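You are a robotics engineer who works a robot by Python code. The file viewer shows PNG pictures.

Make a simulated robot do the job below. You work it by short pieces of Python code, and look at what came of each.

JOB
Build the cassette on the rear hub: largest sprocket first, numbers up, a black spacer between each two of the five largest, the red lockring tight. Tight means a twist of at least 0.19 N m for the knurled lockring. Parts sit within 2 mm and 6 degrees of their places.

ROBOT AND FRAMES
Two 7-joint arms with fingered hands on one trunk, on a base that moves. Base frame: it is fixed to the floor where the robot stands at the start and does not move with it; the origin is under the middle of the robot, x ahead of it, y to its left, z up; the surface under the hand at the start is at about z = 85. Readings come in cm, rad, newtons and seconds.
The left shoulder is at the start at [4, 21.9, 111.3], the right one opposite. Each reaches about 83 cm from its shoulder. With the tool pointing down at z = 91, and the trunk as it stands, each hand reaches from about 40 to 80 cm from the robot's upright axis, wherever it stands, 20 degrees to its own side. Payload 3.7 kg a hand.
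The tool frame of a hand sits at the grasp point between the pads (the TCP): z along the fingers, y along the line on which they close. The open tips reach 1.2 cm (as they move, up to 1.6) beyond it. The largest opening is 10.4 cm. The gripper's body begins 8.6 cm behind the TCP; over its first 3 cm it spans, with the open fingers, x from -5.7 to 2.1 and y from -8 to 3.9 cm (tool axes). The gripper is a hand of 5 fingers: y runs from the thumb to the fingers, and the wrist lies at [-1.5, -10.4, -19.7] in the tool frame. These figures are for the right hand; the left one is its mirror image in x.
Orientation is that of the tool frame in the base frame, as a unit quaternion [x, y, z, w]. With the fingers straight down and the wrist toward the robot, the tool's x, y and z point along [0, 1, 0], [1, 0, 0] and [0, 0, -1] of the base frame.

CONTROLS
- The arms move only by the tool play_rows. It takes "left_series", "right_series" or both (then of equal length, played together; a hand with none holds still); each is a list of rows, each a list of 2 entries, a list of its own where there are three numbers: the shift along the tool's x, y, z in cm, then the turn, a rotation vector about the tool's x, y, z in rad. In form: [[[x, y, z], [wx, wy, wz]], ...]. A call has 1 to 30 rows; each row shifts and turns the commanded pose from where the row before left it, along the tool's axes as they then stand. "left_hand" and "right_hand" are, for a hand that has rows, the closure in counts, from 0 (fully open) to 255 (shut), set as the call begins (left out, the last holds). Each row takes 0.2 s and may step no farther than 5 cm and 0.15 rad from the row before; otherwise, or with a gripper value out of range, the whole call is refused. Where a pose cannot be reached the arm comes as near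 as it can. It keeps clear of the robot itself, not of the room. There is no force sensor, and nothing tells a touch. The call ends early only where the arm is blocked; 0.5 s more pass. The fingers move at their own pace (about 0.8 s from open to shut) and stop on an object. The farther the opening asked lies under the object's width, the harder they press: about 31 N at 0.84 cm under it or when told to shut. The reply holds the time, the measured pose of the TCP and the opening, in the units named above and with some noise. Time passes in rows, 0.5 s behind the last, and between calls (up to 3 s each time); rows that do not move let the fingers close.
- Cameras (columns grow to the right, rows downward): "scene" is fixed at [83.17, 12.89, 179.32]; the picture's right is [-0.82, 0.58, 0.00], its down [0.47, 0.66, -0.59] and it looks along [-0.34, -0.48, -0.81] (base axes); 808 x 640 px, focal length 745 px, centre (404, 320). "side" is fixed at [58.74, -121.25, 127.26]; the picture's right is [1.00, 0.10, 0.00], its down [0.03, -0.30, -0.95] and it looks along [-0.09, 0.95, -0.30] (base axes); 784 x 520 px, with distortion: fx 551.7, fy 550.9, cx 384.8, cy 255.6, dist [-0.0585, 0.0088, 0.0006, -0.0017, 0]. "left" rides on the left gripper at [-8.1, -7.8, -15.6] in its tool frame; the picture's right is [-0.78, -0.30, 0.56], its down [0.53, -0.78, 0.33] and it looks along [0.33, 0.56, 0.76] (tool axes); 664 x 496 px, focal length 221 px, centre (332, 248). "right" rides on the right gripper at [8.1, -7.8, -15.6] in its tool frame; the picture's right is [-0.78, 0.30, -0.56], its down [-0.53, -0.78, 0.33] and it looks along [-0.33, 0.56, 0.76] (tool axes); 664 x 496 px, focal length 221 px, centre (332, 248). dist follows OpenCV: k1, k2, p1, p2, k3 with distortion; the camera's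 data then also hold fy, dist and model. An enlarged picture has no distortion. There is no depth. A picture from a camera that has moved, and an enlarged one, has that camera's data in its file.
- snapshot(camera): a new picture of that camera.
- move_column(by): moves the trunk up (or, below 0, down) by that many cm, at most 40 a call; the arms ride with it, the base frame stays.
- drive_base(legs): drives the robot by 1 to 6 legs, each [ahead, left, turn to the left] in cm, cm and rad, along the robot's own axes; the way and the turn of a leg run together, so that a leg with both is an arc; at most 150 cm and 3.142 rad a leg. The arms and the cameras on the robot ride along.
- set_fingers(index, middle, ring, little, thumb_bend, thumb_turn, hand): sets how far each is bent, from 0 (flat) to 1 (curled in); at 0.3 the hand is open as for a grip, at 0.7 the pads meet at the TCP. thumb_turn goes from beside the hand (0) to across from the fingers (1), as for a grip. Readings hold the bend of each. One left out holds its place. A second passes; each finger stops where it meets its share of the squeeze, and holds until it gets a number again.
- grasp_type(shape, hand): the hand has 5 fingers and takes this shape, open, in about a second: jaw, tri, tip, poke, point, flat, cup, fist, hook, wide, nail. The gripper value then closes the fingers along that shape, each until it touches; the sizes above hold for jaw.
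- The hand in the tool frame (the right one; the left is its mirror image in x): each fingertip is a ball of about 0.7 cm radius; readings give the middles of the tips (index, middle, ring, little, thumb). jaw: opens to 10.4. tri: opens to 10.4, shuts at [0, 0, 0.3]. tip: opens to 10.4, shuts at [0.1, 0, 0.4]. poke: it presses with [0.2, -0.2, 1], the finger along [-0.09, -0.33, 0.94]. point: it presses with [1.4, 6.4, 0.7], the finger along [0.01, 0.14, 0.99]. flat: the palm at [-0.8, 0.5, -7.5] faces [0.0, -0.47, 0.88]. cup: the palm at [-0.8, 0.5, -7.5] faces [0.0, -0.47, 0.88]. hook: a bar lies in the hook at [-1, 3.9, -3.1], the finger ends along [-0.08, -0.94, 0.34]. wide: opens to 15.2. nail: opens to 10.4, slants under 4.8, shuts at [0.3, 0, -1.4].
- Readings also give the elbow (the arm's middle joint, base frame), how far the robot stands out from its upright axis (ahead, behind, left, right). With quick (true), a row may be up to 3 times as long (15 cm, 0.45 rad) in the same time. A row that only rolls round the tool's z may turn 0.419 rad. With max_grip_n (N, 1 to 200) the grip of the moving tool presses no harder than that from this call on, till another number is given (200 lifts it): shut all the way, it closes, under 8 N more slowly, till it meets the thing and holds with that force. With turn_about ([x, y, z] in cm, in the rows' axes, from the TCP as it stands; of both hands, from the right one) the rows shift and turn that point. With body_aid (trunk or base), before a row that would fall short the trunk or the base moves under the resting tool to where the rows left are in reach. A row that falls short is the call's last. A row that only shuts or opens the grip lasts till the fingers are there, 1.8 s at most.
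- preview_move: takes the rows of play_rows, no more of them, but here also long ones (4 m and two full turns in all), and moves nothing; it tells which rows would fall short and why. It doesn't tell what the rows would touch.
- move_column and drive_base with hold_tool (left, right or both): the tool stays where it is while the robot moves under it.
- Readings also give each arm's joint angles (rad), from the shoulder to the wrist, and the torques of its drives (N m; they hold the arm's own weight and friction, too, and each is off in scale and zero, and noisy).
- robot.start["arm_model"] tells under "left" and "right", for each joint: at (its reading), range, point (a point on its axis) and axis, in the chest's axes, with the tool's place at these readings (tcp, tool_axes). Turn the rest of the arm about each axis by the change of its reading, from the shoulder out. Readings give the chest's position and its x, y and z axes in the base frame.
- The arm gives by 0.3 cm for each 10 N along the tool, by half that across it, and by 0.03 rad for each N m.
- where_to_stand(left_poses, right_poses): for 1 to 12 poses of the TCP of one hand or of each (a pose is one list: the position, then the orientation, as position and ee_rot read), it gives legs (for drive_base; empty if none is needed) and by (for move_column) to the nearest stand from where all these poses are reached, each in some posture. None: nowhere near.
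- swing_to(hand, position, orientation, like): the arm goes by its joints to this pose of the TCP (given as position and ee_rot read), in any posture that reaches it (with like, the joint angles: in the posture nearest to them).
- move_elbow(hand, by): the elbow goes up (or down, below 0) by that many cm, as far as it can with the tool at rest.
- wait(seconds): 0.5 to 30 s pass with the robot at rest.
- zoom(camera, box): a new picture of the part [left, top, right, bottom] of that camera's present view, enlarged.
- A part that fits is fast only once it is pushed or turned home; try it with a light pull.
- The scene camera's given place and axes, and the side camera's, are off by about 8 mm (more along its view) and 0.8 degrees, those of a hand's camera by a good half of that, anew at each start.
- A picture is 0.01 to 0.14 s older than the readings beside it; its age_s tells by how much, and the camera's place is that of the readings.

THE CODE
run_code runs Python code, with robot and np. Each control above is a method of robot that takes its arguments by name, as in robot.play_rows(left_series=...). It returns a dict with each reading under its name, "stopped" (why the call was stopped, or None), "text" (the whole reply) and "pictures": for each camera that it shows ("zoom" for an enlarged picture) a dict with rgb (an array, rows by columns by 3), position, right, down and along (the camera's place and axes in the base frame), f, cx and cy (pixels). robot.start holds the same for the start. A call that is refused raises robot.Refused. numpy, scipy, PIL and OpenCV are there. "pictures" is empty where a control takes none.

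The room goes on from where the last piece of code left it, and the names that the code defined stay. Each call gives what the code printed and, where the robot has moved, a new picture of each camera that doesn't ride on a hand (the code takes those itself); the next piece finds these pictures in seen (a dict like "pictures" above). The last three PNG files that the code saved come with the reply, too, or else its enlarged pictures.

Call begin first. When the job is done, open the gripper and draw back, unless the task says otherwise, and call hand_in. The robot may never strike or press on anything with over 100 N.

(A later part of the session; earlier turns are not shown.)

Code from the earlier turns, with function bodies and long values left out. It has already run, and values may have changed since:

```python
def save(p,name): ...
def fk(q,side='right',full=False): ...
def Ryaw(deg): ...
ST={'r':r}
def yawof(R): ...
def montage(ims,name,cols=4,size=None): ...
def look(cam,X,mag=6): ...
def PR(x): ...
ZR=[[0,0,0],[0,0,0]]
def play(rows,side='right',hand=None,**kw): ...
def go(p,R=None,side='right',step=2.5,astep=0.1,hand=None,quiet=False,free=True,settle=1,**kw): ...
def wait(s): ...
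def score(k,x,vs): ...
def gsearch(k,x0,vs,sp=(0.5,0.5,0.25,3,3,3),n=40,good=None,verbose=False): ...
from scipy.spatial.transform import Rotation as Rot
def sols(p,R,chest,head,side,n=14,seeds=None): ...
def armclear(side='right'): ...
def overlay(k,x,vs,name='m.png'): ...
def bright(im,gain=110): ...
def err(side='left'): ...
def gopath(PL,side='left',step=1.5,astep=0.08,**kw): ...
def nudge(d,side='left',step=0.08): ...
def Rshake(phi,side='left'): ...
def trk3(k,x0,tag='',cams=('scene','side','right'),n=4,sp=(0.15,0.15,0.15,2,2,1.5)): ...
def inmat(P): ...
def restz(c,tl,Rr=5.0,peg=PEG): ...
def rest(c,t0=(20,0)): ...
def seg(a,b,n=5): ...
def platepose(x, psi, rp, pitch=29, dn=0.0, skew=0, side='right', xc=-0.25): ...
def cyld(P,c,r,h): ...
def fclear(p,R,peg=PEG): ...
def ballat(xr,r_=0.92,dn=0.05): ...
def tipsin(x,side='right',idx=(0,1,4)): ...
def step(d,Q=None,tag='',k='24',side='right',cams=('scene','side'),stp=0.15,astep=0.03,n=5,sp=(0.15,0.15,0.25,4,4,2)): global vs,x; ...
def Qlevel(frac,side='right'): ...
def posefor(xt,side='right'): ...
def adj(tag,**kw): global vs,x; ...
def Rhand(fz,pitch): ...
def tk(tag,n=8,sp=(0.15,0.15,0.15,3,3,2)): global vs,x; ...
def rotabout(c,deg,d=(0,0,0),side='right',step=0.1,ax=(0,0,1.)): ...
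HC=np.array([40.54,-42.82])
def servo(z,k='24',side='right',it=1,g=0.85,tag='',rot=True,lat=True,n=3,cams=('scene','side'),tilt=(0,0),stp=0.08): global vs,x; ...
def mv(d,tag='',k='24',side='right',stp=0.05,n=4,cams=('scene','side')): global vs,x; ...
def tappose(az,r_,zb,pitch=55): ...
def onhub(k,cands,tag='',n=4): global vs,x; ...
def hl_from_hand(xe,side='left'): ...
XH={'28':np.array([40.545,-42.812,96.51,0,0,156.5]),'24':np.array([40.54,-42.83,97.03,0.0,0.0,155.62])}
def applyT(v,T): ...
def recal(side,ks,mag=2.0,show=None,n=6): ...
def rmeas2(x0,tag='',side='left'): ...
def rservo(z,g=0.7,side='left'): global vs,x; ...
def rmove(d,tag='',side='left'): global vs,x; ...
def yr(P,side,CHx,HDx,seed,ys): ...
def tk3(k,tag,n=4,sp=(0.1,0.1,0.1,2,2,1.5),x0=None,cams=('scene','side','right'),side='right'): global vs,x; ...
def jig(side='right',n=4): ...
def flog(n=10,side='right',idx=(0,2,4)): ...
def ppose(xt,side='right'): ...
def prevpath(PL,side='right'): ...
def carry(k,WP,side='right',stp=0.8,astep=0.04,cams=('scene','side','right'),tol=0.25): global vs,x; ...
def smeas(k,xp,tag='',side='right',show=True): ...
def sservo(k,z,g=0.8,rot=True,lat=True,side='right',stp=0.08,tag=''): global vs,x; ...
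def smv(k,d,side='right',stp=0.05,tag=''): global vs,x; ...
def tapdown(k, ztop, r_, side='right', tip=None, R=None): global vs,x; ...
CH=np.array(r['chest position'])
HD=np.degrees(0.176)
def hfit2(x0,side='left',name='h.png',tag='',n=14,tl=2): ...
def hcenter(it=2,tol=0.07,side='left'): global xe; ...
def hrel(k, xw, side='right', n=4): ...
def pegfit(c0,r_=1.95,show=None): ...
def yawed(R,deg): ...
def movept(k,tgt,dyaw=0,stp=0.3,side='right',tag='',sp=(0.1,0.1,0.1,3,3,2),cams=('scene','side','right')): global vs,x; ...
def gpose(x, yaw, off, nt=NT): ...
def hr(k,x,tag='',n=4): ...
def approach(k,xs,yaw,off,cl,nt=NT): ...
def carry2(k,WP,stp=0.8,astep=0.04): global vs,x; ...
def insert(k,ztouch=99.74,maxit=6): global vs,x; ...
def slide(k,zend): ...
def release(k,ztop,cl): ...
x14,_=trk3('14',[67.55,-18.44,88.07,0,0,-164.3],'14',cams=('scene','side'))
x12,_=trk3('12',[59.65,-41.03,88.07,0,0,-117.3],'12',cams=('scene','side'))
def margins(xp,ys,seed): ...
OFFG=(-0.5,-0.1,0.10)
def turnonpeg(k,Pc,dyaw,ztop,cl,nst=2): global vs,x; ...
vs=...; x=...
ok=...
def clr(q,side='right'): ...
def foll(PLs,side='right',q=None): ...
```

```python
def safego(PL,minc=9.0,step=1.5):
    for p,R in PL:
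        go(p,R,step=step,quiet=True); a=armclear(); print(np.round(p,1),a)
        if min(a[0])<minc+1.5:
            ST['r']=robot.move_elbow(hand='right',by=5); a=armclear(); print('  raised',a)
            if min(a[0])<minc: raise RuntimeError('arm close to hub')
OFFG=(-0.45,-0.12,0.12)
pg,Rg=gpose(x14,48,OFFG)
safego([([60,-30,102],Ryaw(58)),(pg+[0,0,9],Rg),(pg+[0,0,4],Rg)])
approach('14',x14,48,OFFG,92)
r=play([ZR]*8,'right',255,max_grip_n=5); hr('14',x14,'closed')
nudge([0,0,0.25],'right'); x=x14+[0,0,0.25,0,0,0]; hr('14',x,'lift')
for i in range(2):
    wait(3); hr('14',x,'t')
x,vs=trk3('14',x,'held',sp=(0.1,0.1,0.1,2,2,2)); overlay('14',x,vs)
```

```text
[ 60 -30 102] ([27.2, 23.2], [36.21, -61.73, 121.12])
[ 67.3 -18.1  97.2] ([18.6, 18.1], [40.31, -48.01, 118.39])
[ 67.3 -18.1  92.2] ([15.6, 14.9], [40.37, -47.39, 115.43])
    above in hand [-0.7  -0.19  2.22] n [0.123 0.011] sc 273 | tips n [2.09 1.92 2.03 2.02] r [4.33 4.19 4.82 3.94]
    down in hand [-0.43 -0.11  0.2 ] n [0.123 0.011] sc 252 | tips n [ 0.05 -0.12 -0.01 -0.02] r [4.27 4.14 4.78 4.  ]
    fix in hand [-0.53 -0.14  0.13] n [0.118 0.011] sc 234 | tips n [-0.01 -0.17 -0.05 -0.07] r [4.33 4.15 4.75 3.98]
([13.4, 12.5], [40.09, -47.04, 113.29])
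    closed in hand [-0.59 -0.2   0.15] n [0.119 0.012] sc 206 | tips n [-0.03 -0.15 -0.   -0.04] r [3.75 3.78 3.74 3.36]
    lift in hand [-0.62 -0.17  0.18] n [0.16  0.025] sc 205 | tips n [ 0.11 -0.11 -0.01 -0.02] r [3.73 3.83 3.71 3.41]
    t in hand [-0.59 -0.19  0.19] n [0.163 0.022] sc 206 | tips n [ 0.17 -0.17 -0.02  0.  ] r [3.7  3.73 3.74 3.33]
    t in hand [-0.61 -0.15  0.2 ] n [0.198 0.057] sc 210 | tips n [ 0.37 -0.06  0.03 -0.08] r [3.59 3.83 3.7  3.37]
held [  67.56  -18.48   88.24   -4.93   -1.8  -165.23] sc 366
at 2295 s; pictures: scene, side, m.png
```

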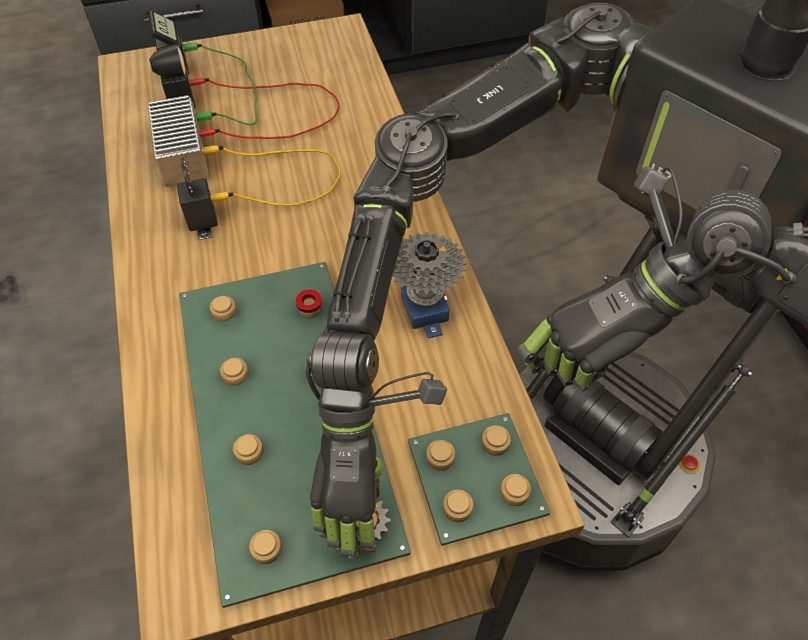

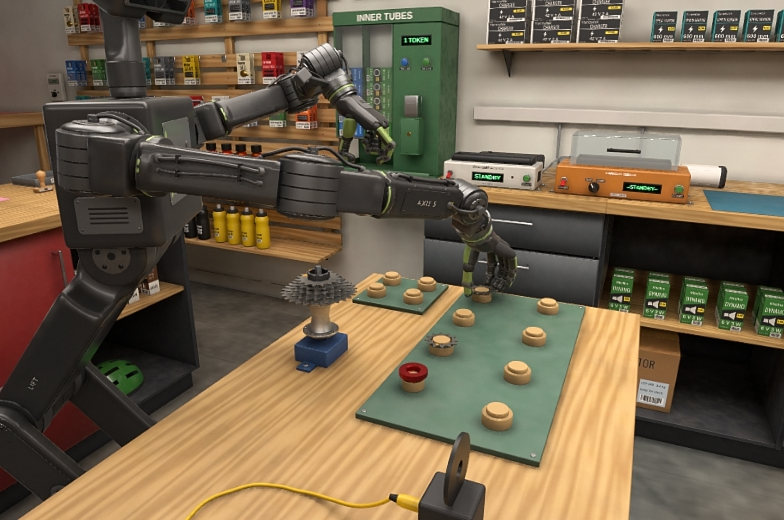

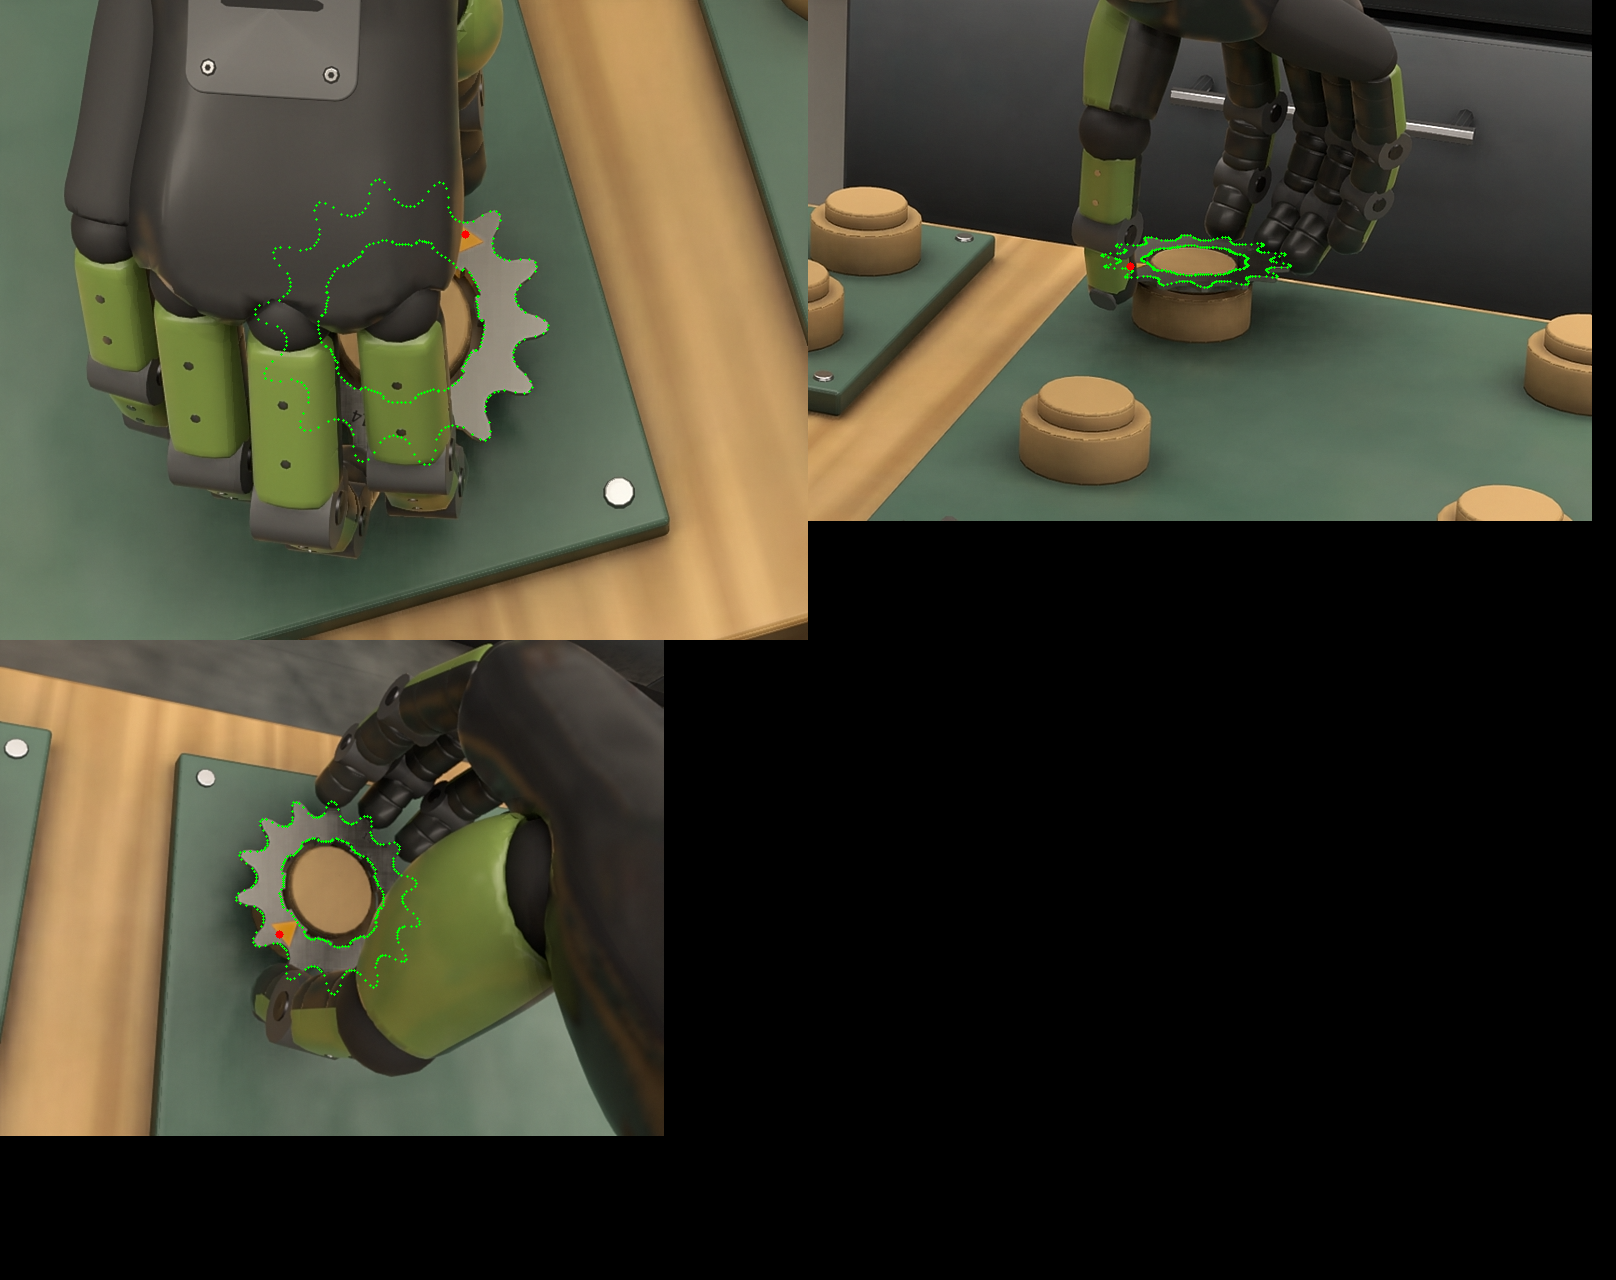

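```python
P14=np.array([67.55,-18.44])
nudge([0,0,-0.2],'right')
r=play([ZR]*4,'right',90,max_grip_n=200); nudge([0,0,1.5],'right',step=0.5)
x14,vs=trk3('14',np.r_[P14,88.05,0,0,x[5]],'on peg',sp=(0.1,0.1,0.05,2,2,2),n=6)
OFFG=(-0.5,-0.15,0.02); NT2=np.array([0.10,0.008,-1.0]); NT2/=np.linalg.norm(NT2)
approach('14',x14,48,OFFG,92,NT2)
r=play([ZR]*8,'right',255,max_grip_n=5); hr('14',x14,'closed')
nudge([0,0,0.25],'right'); x=x14+[0,0,0.25,0,0,0]; hr('14',x,'lift')
for i in range(4):
    wait(3); hr('14',x,'t')
x,vs=trk3('14',x,'held',sp=(0.1,0.1,0.1,2,2,2)); overlay('14',x,vs)
```

```text
on peg [  67.64  -18.56   88.08   -0.13    0.12 -165.32] sc 500
    above in hand [-0.76 -0.19  2.17] n [0.111 0.01 ] sc 268 | tips n [2.08 1.87 2.08 1.99] r [4.34 4.18 4.77 4.04]
    down in hand [-0.59 -0.09  0.2 ] n [0.107 0.011] sc 238 | tips n [ 0.1  -0.1   0.12  0.01] r [4.27 4.09 4.68 4.13]
    fix in hand [-0.5  -0.09 -0.08] n [0.107 0.011] sc 238 | tips n [-0.19 -0.39 -0.17 -0.28] r [4.27 4.1  4.71 4.11]
    fix in hand [-0.45 -0.17  0.05] n [0.106 0.013] sc 239 | tips n [-0.06 -0.26 -0.04 -0.17] r [4.33 4.19 4.81 4.03]
([13.3, 12.3], [40.23, -46.87, 113.19])
    closed in hand [-0.49 -0.18  0.05] n [0.108 0.009] sc 208 | tips n [-0.1  -0.33  0.   -0.17] r [3.72 3.76 3.76 3.32]
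    lift in hand [-0.49 -0.2   0.08] n [0.12  0.006] sc 217 | tips n [-0.07 -0.32 -0.   -0.1 ] r [3.73 3.77 3.77 3.44]
    t in hand [-0.48 -0.2   0.08] n [0.116 0.004] sc 211 | tips n [-0.08 -0.32  0.   -0.09] r [3.73 3.77 3.78 3.44]
    t in hand [-0.49 -0.2   0.09] n [0.116 0.003] sc 214 | tips n [-0.08 -0.32  0.01 -0.09] r [3.73 3.77 3.78 3.44]
    t in hand [-0.48 -0.2   0.09] n [0.116 0.004] sc 211 | tips n [-0.07 -0.31  0.01 -0.09] r [3.73 3.77 3.78 3.44]
    t in hand [-0.48 -0.2   0.09] n [0.115 0.004] sc 211 | tips n [-0.08 -0.31  0.01 -0.09] r [3.73 3.77 3.78 3.44]
held [  67.62  -18.41   88.19   -0.09   -0.68 -165.81] sc 355
at 2322 s; pictures: scene, side, m.png
```

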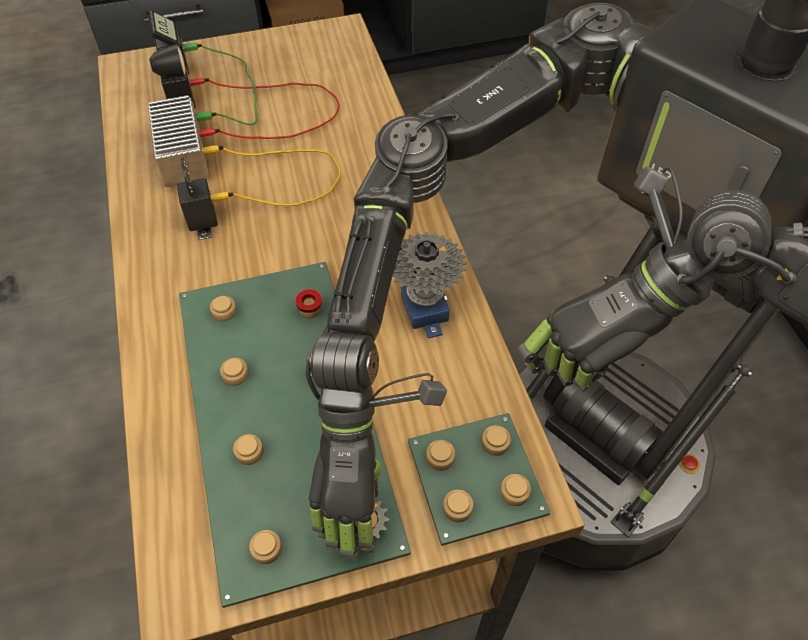

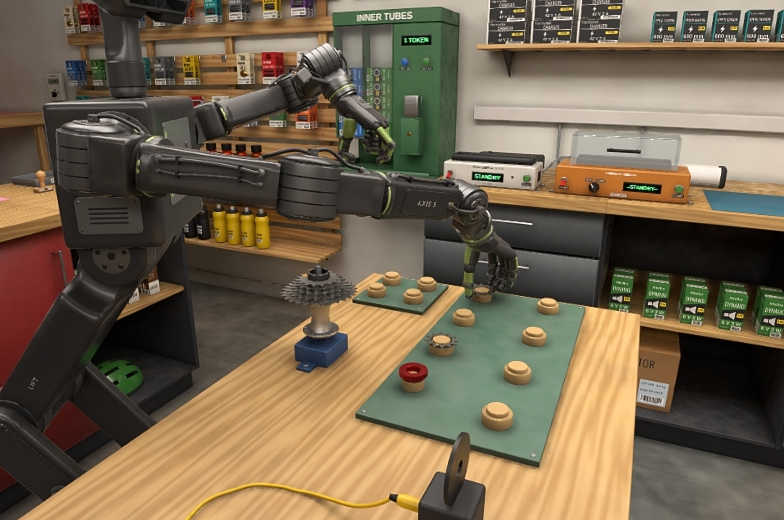

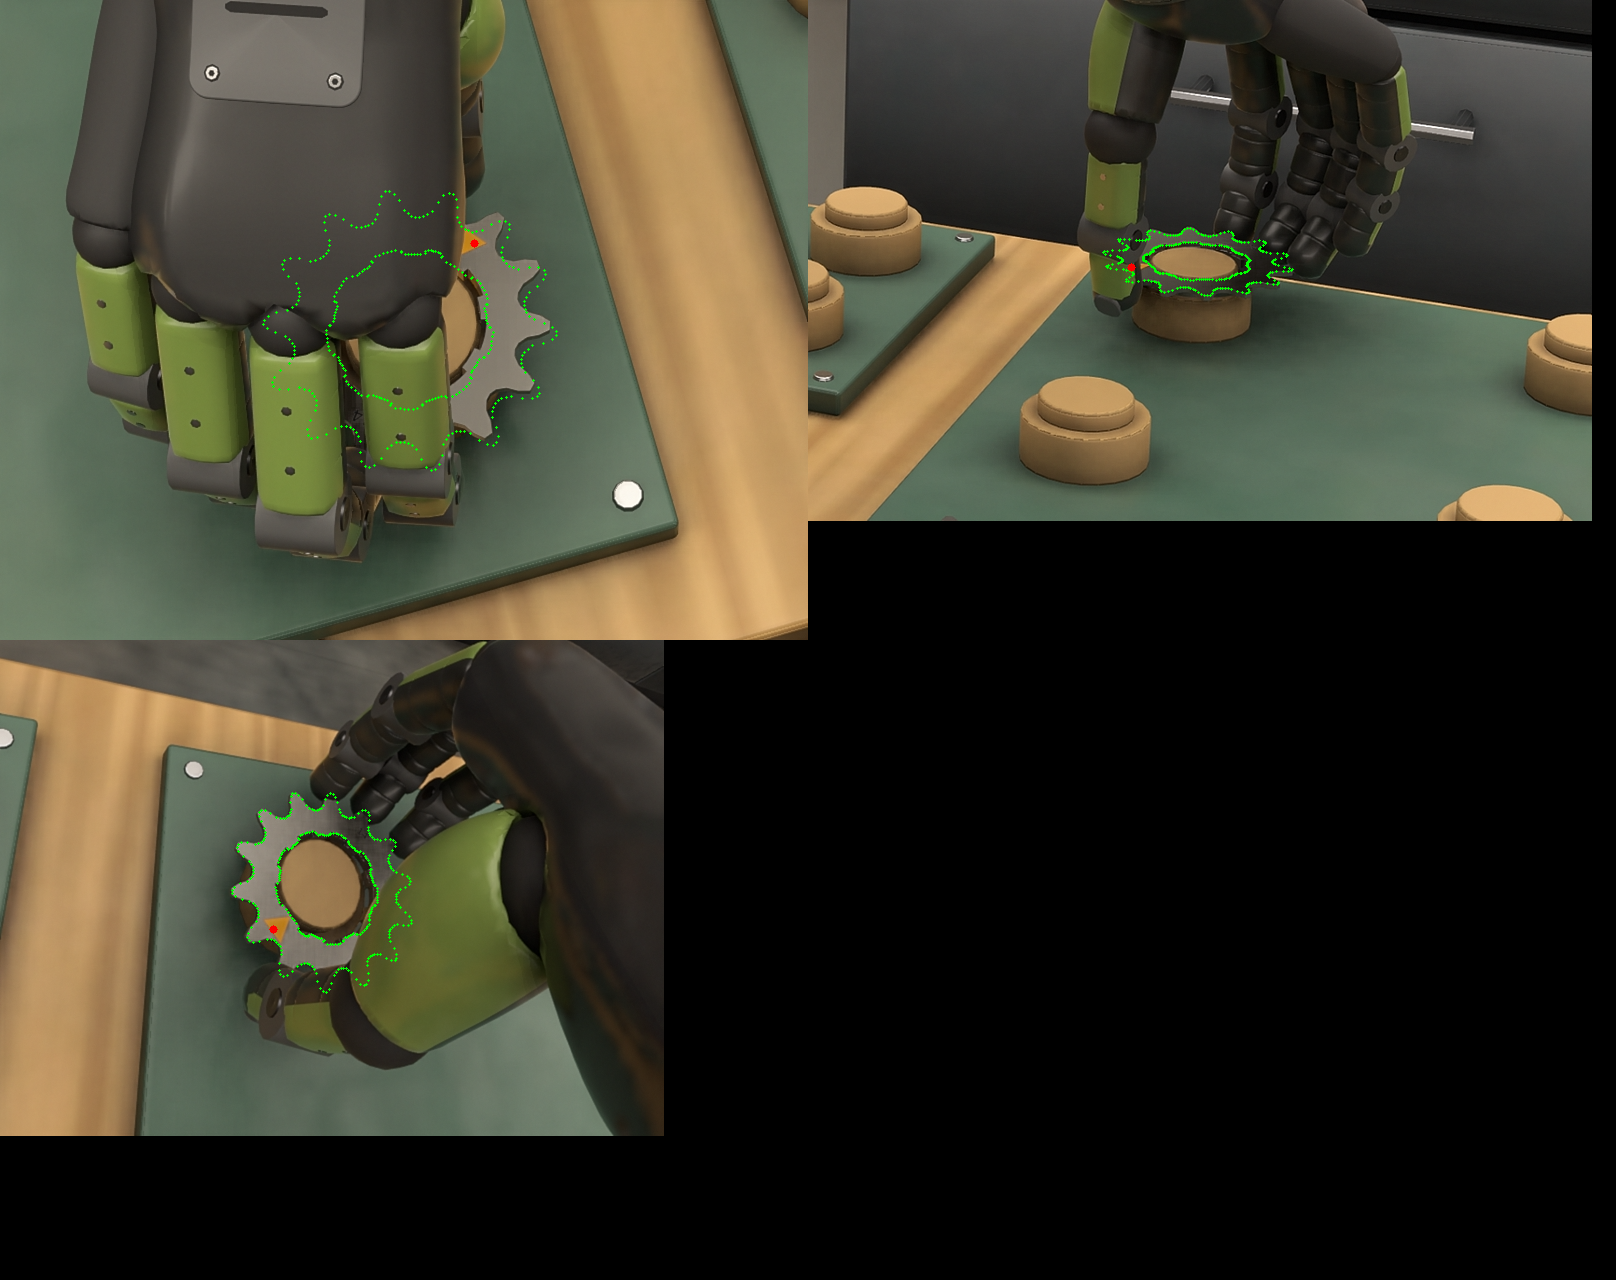

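```python
def turnonpeg(k,Pc,dyaw,ztop,cl,nst=3):
    global x,vs
    cams=('scene','side')
    x,vs=trk3(k,x,'start',sp=(0.1,0.1,0.1,2,2,2),cams=cams,n=6)
    for i in range(nst):
        movept(k,[*Pc,ztop+0.22],dyaw/nst,stp=0.3,tag='turn',cams=cams); a=armclear(); print(a); hr(k,x)
        if min(a[0])<9.5: print('arm low'); break
    movept(k,[*Pc,ztop+0.04],0,stp=0.1,tag='down',cams=cams)
    r=play([ZR]*4,'right',cl,max_grip_n=200); nudge([0,0,2.0],'right',step=0.5)
    x,vs=trk3(k,np.r_[Pc,ztop,0,0,x[5]],'on peg',sp=(0.1,0.1,0.05,2,2,2),n=6,cams=cams); return x.copy()
x14=turnonpeg('14',P14,-42,88.06,90)
overlay('14',x,vs)
```

```text
start [  67.65  -18.59   88.26    0.3    -0.75 -165.76] sc 236
turn [  67.62  -18.4    88.28   -1.13   -1.14 -179.81] sc 328
([15.6, 14.3], [40.56, -46.99, 115.99])
     in hand [-0.52 -0.2   0.08] n [0.134 0.002] sc 213 | tips n [-0.07 -0.34 -0.05 -0.08] r [3.74 3.76 3.75 3.44]
turn [ 67.45 -18.56  88.27  -1.28  -0.88 166.3 ] sc 381
([17.5, 15.6], [40.4, -46.18, 117.69])
     in hand [-0.52 -0.2   0.07] n [0.133 0.003] sc 206 | tips n [-0.07 -0.33 -0.04 -0.09] r [3.74 3.77 3.76 3.44]
turn [ 67.62 -18.56  88.32  -1.65  -0.49 152.09] sc 396
([17.5, 16.1], [40.46, -44.73, 117.72])
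     in hand [-0.52 -0.2   0.08] n [0.131 0.002] sc 209 | tips n [-0.07 -0.33 -0.04 -0.08] r [3.74 3.76 3.75 3.44]
down [ 67.53 -18.33  88.08  -0.41  -0.33 152.09] sc 394
on peg [ 67.5  -18.32  88.05   0.26   0.08 152.22] sc 435
at 2333 s; pictures: scene, side, m.png
```

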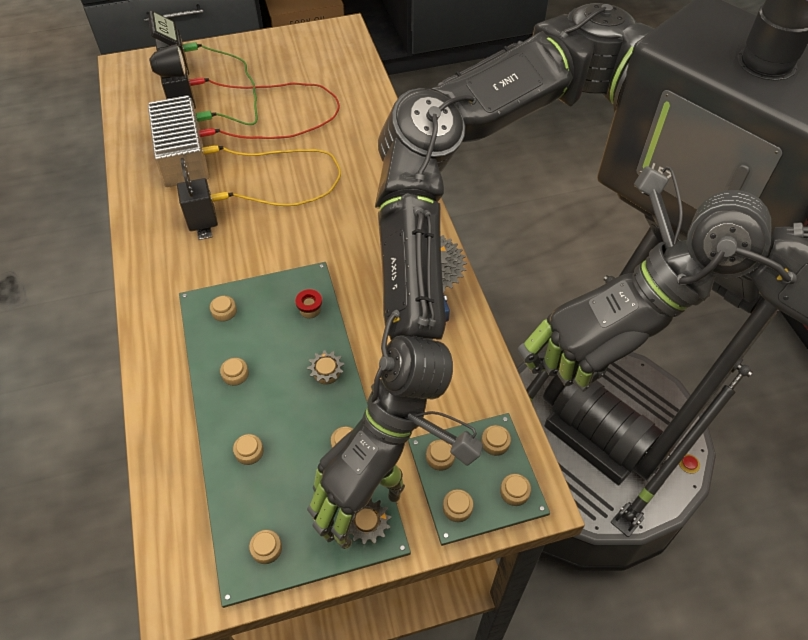

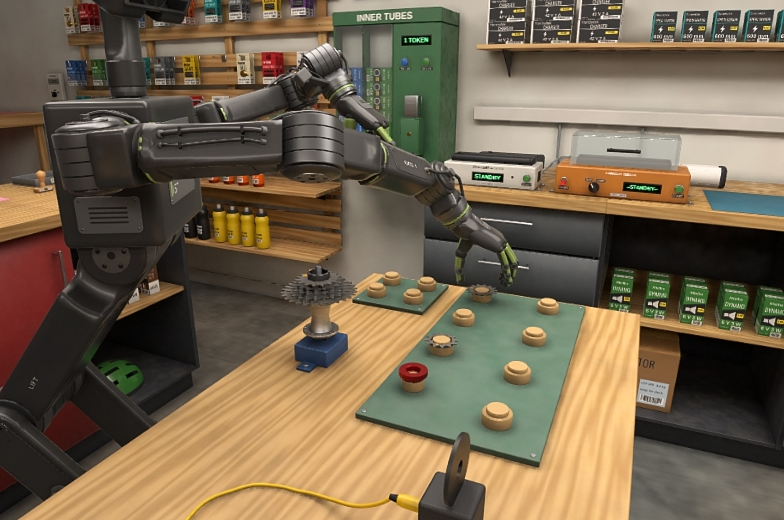

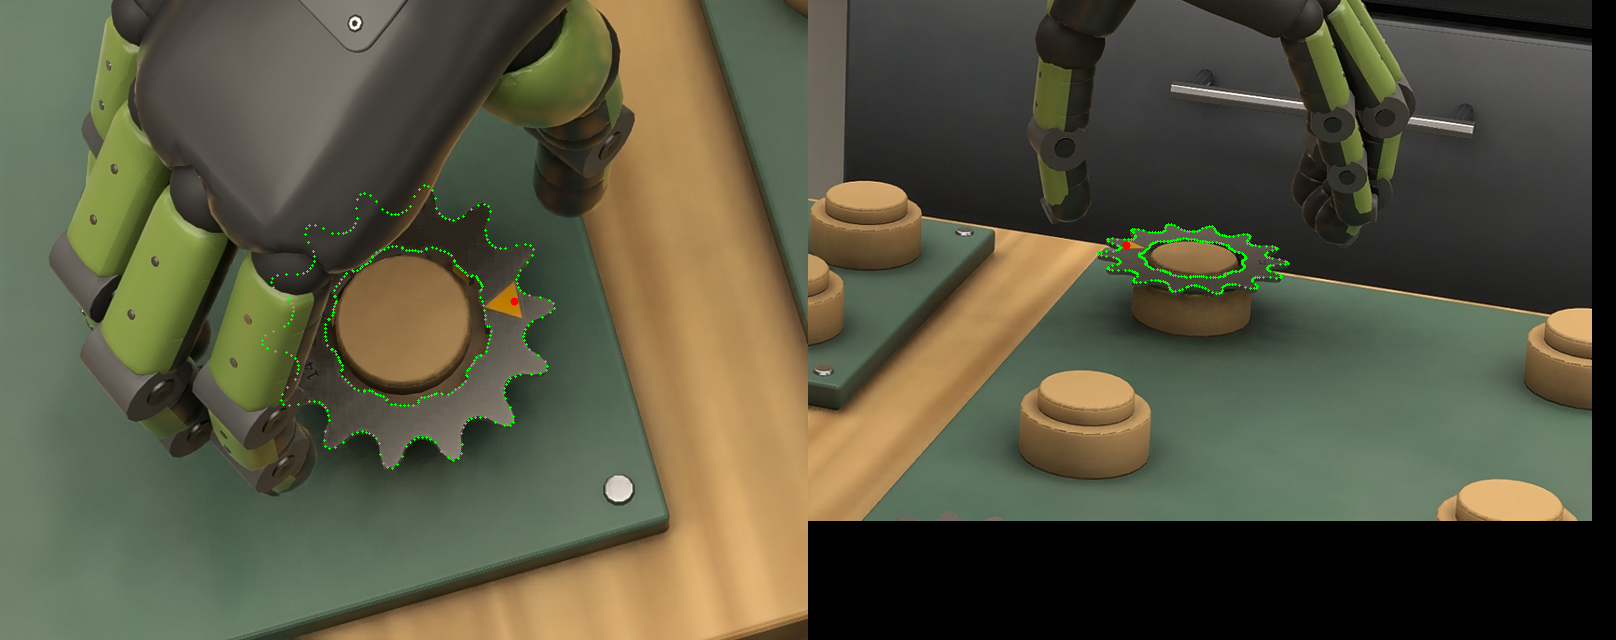

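```python
def grip(k,xs,yaw,off,cl,nt,nw=2):
    global x
    approach(k,xs,yaw,off,cl,nt)
    r=play([ZR]*8,'right',255,max_grip_n=5); hr(k,xs,'closed')
    nudge([0,0,0.25],'right'); x=xs+[0,0,0.25,0,0,0]; hr(k,x,'lift')
    for i in range(nw):
        wait(3); hr(k,x,'t')
grip('14',x14,46,OFFG,92,NT2,nw=0)
x14=turnonpeg('14',P14,-40,88.06,90)
grip('14',x14,47,OFFG,92,NT2,nw=3)
x,vs=trk3('14',x,'held',sp=(0.1,0.1,0.1,2,2,2)); overlay('14',x,vs)
```

```text
above in hand [-0.8  -0.12  2.04] n [0.104 0.009] sc 261 | tips n [1.9  1.7  1.93 1.79] r [4.23 4.14 4.72 4.07]
    down in hand [-0.46 -0.16  0.17] n [0.104 0.01 ] sc 228 | tips n [ 0.01 -0.19  0.04 -0.1 ] r [4.24 4.21 4.83 4.  ]
    fix in hand [-0.58 -0.14  0.09] n [0.103 0.01 ] sc 224 | tips n [-0.07 -0.26 -0.03 -0.17] r [4.27 4.18 4.77 4.03]
    fix in hand [-0.52 -0.1   0.02] n [0.101 0.005] sc 222 | tips n [-0.16 -0.35 -0.11 -0.23] r [4.21 4.15 4.75 4.06]
([13.7, 12.7], [40.54, -46.97, 113.64])
    closed in hand [-0.87  0.18  0.13] n [-0.216 -0.098] sc 50 | tips n [-0.79 -0.25  0.28  0.05] r [2.75 2.48 2.99 3.61]
    lift in hand [-0.82  0.15  0.  ] n [-0.209 -0.133] sc 69 | tips n [-0.98 -0.45  0.11  0.06] r [2.69 2.49 3.05 3.58]
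start [ 67.71 -18.37  88.42  11.64   5.37 153.72] sc 88
turn [ 67.58 -18.18  88.27  11.29  -5.46 141.79] sc 43
([16.0, 14.4], [40.29, -47.12, 116.03])
     in hand [-0.13 -0.12 -0.41] n [-0.31  -0.289] sc 23 | tips n [-1.26 -1.16 -0.1  -0.1 ] r [1.42 2.43 3.25 1.9 ]
turn [ 67.53 -18.36  88.18  12.1  -18.21 129.67] sc 49
([17.2, 15.3], [40.62, -46.82, 117.51])
     in hand [-0.76  0.24  0.18] n [-0.017 -0.142] sc 24 | tips n [-0.26 -0.54  0.18  0.29] r [1.76 1.98 2.25 2.15]
turn [ 67.56 -18.38  88.36  -3.76 -21.8  112.92] sc 55
([17.9, 16.2], [40.58, -44.62, 118.36])
     in hand [-0.18 -0.59 -0.44] n [-0.104 -0.266] sc 21 | tips n [-1.16 -1.24 -0.56 -0.29] r [1.8  2.39 3.13 1.03]
down [ 67.45 -18.52  88.33  -5.63 -20.94 114.05] sc 68
on peg [ 67.58 -18.45  87.99   0.93  -0.88 110.83] sc 24
    above in hand [ 0.36 -1.14  0.2 ] n [-0.16   0.212] sc 14 | tips n [ 0.86  1.25  1.81 -0.55] r [5.03 5.31 5.79 2.91]
    down in hand [-1.46  0.41 -0.43] n [-0.345 -0.126] sc 17 | tips n [-1.91 -1.26 -0.4  -0.51] r [3.68 3.54 3.86 4.77]
    fix in hand [ 0.36 -0.81 -2.62] n [-0.522 -0.179] sc 15 | tips n [-3.47 -2.53 -1.41 -1.57] r [4.42 5.32 6.18 4.06]
    fix in hand [-0.66  0.17  2.29] n [0.223 0.272] sc 24 | tips n [3.1  2.85 2.78 0.99] r [3.18 3.41 4.14 4.69]
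    fix in hand [-1.15  0.44  0.8 ] n [-0.052 -0.284] sc 16 | tips n [-0.68 -0.55 -0.15  1.84] r [3.86 3.62 4.01 4.39]
([14.7, 13.2], [40.58, -48.25, 114.21])
    closed in hand [-0.52 -0.1  -0.83] n [-0.102  0.121] sc 15 | tips n [-1.24 -0.73 -0.25 -1.06] r [1.2  3.11 2.97 0.65]
    lift in hand [-0.93  0.45 -0.01] n [-0.072  0.042] sc 21 | tips n [-0.49 -0.23  0.29 -0.24] r [1.55 2.38 2.4  1.49]
    t in hand [-0.56 -0.05 -0.82] n [0.127 0.234] sc 13 | tips n [-0.89 -0.52 -0.53 -0.97] r [1.51 3.11 3.06 0.85]
    t in hand [-0.71  0.16 -0.26] n [-0.192  0.011] sc 22 | tips n [-0.86 -0.46  0.28 -0.51] r [1.21 2.7  2.76 1.08]
    t in hand [-0.91  0.39  0.01] n [-0.084  0.01 ] sc 22 | tips n [-0.48 -0.28  0.29 -0.19] r [1.52 2.43 2.45 1.44]
held [ 67.56 -18.32  88.35   9.09   2.99 112.62] sc 37
at 2395 s; pictures: scene, side, m.png
```

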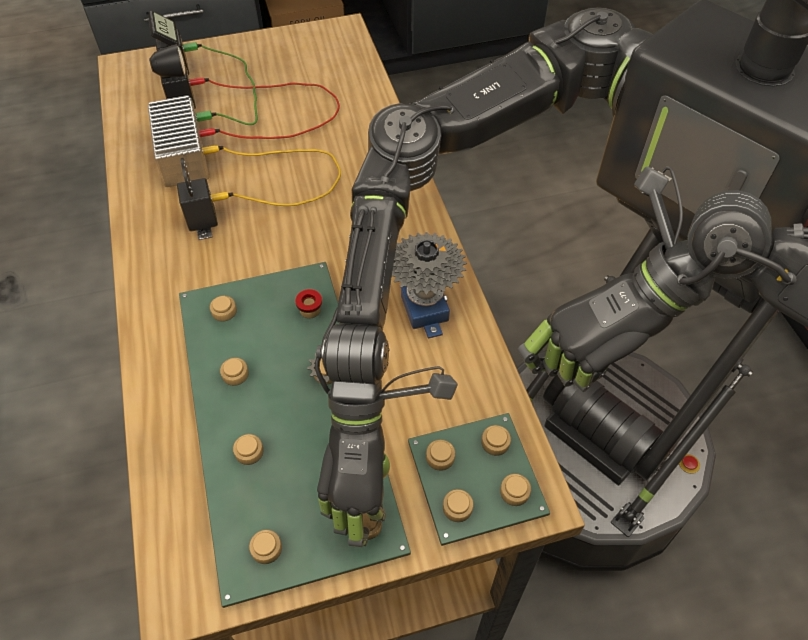

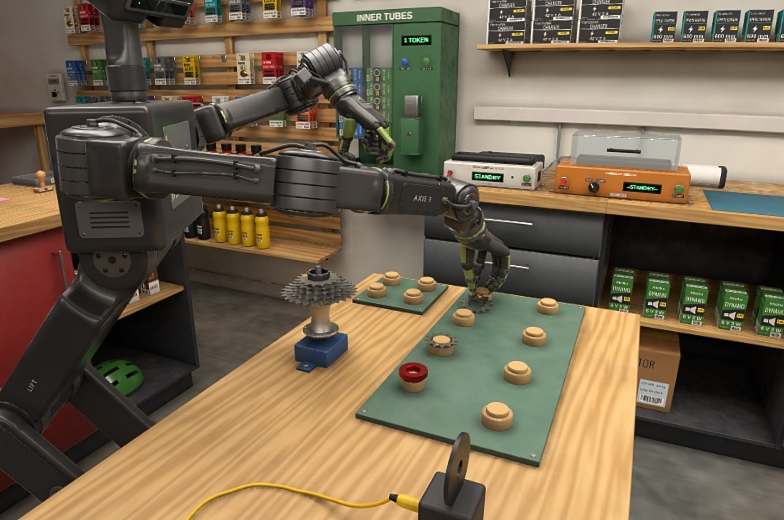

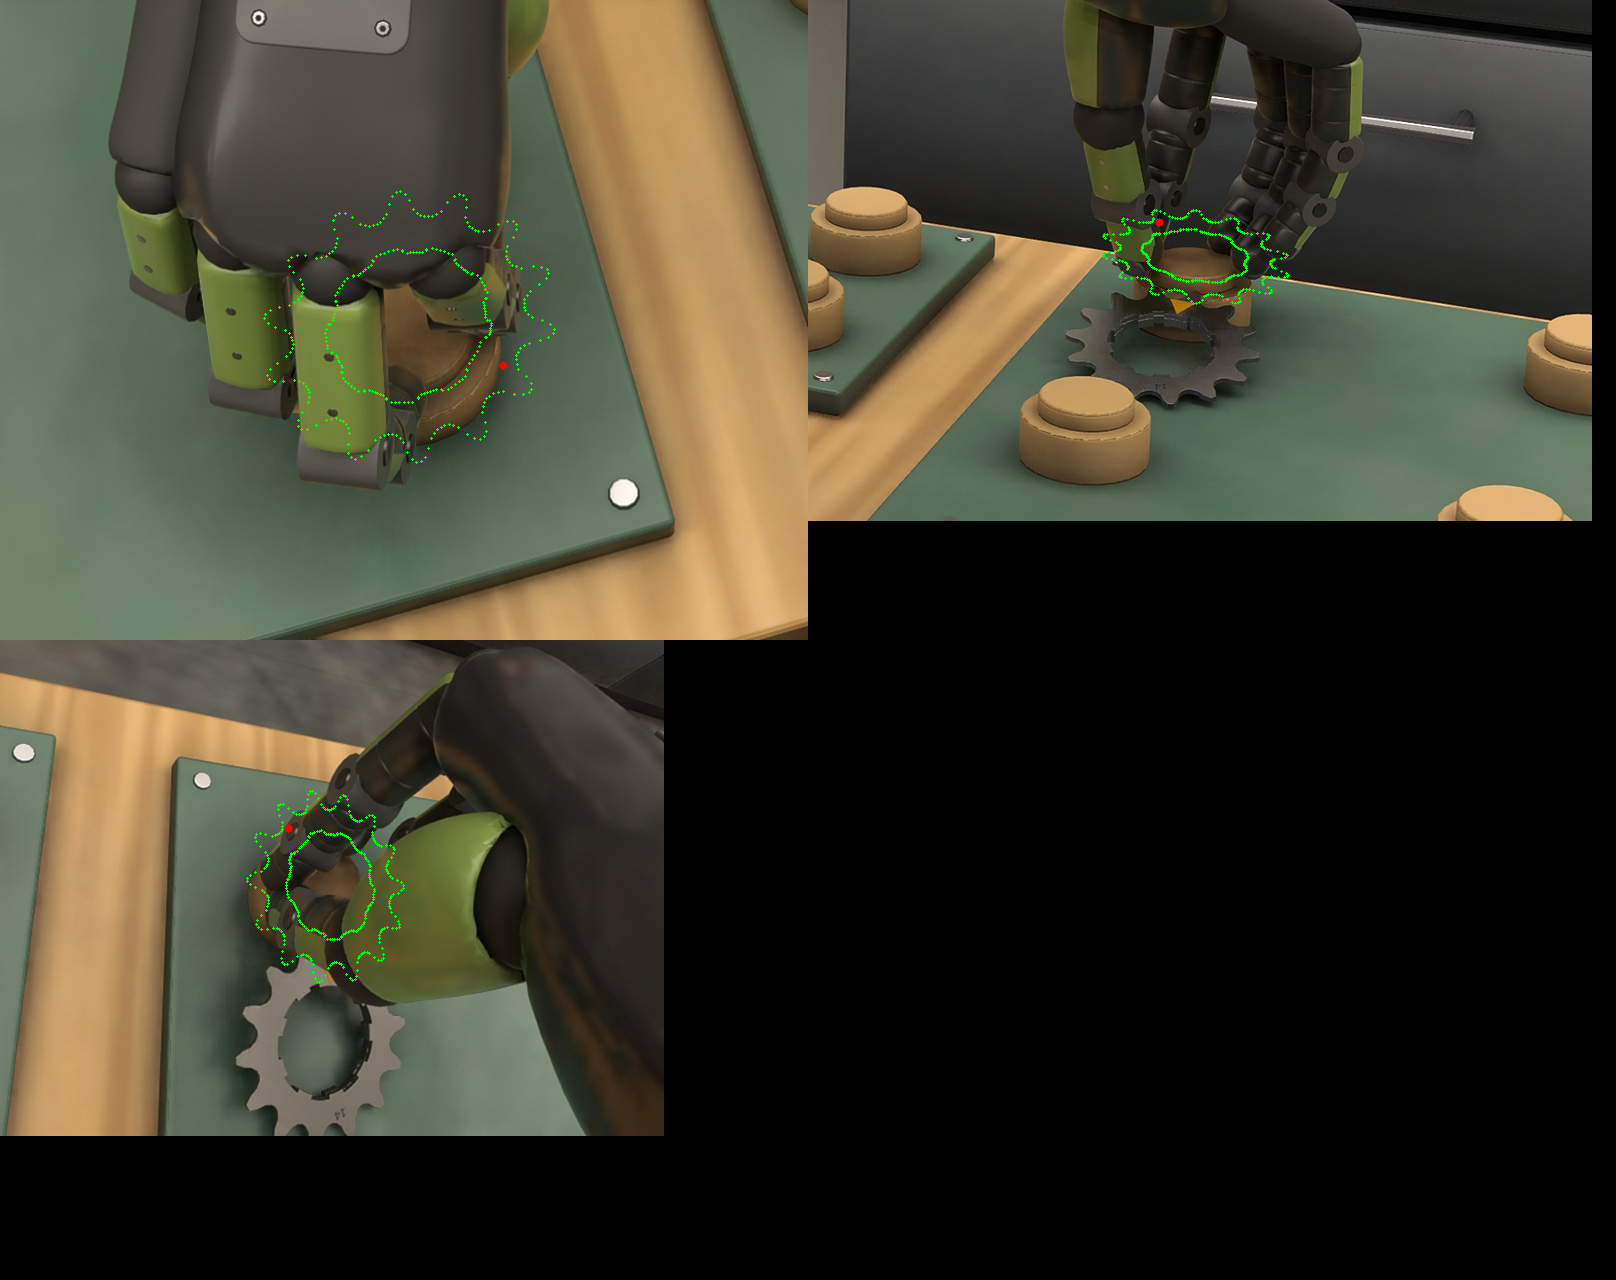

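```python
r=play([ZR]*4,'right',85,max_grip_n=200)
nudge([0,0,7],'right',step=0.7); print(armclear())
safego([([66,-34,103],Ryaw(55)),([64,-52,108],Ryaw(45))])
x0=np.array([66.0,-22.0,87.0,18,-5,75.])
vs=[look('scene',x0[:3],6),look('side',x0[:3],6)]
montage([bright(v['rgb'],200) for v in vs],'m.png',cols=2)
```

```text
([18.6, 17.7], [40.27, -49.04, 118.1])
[ 66 -34 103] ([26.2, 24.5], [36.87, -60.94, 120.76])
[ 64 -52 108] ([32.2, 33.1], [30.41, -69.62, 121.7])
at 2406 s; pictures: scene, side, m.png
```

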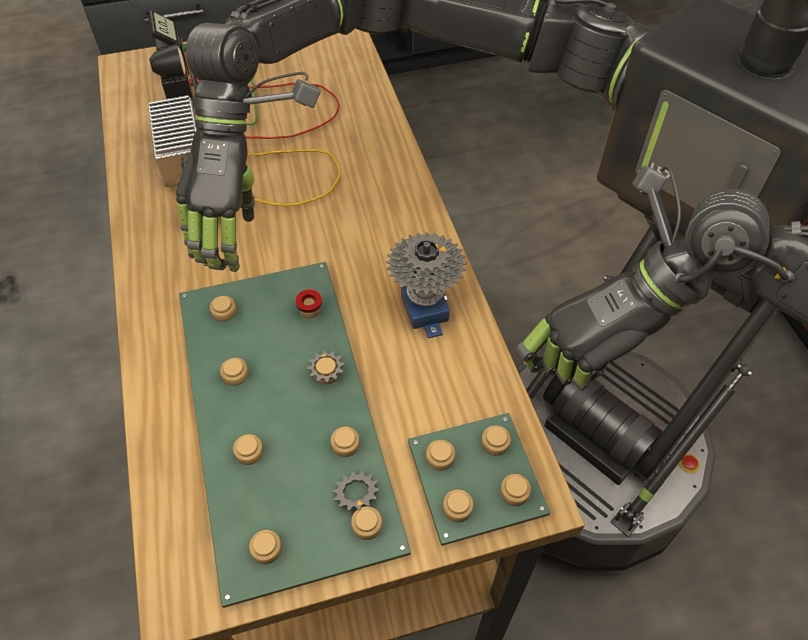

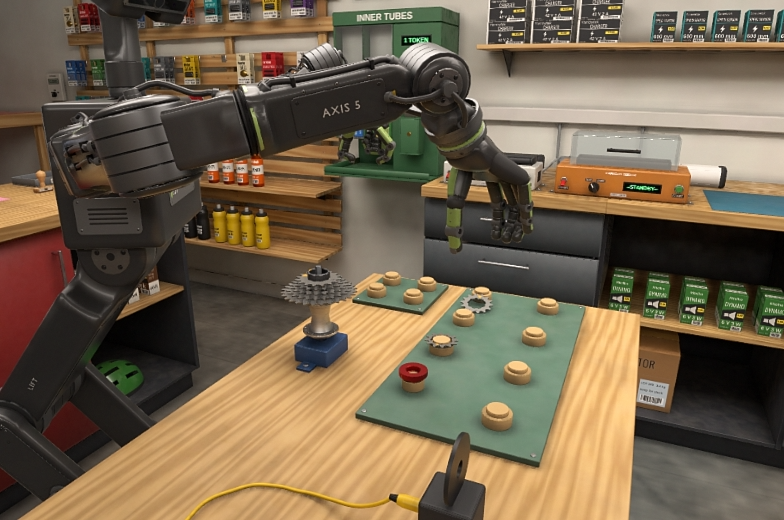

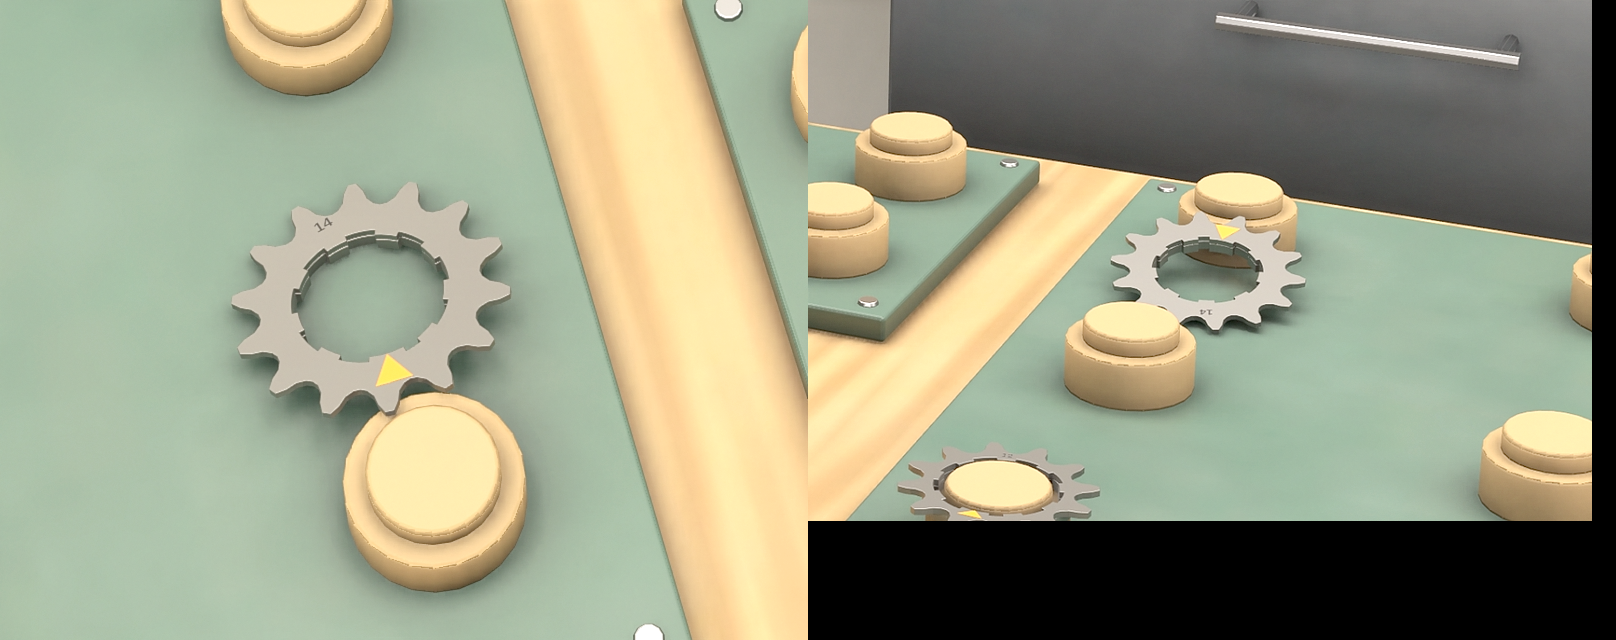

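```python
def ray(v,u):
    d=np.array(v['along'])+(u[0]-v['cx'])/v['f']*np.array(v['right'])+(u[1]-v['cy'])/v['f']*np.array(v['down']); return np.array(v['position']),d/np.linalg.norm(d)
def tri2(vs,us):
    A=np.zeros((3,3));b=np.zeros(3)
    for v,u in zip(vs,us):
        o,d=ray(v,u); M=np.eye(3)-np.outer(d,d); A+=M; b+=M@o
    return np.linalg.solve(A,b)
c0=tri2(vs,[(371,298),(1208-808,272)]); print(c0)
best=[]
for z_ in (60,66,72,78):
    xx=gsearch('14',np.r_[c0,15,-2,z_],vs,sp=(0.1,0.1,0.1,3,3,2),n=8,good=1e9); best.append((score('14',xx,vs),xx)); print(best[-1])
xl=max(best,key=lambda t:t[0])[1]; overlay('14',xl,vs)
```

```text
[ 66.161 -22.864  86.604]
(np.int64(601), array([ 66.298, -22.895,  87.024,  14.456,  -2.359,  66.112]))
(np.int64(601), array([ 66.297, -22.895,  87.024,  14.472,  -2.43 ,  66.2  ]))
(np.int64(602), array([ 66.297, -22.896,  87.024,  14.469,  -2.43 ,  66.199]))
(np.int64(601), array([ 66.296, -22.894,  87.024,  14.491,  -2.416,  66.245]))
at 2406 s; pictures: m.png
```

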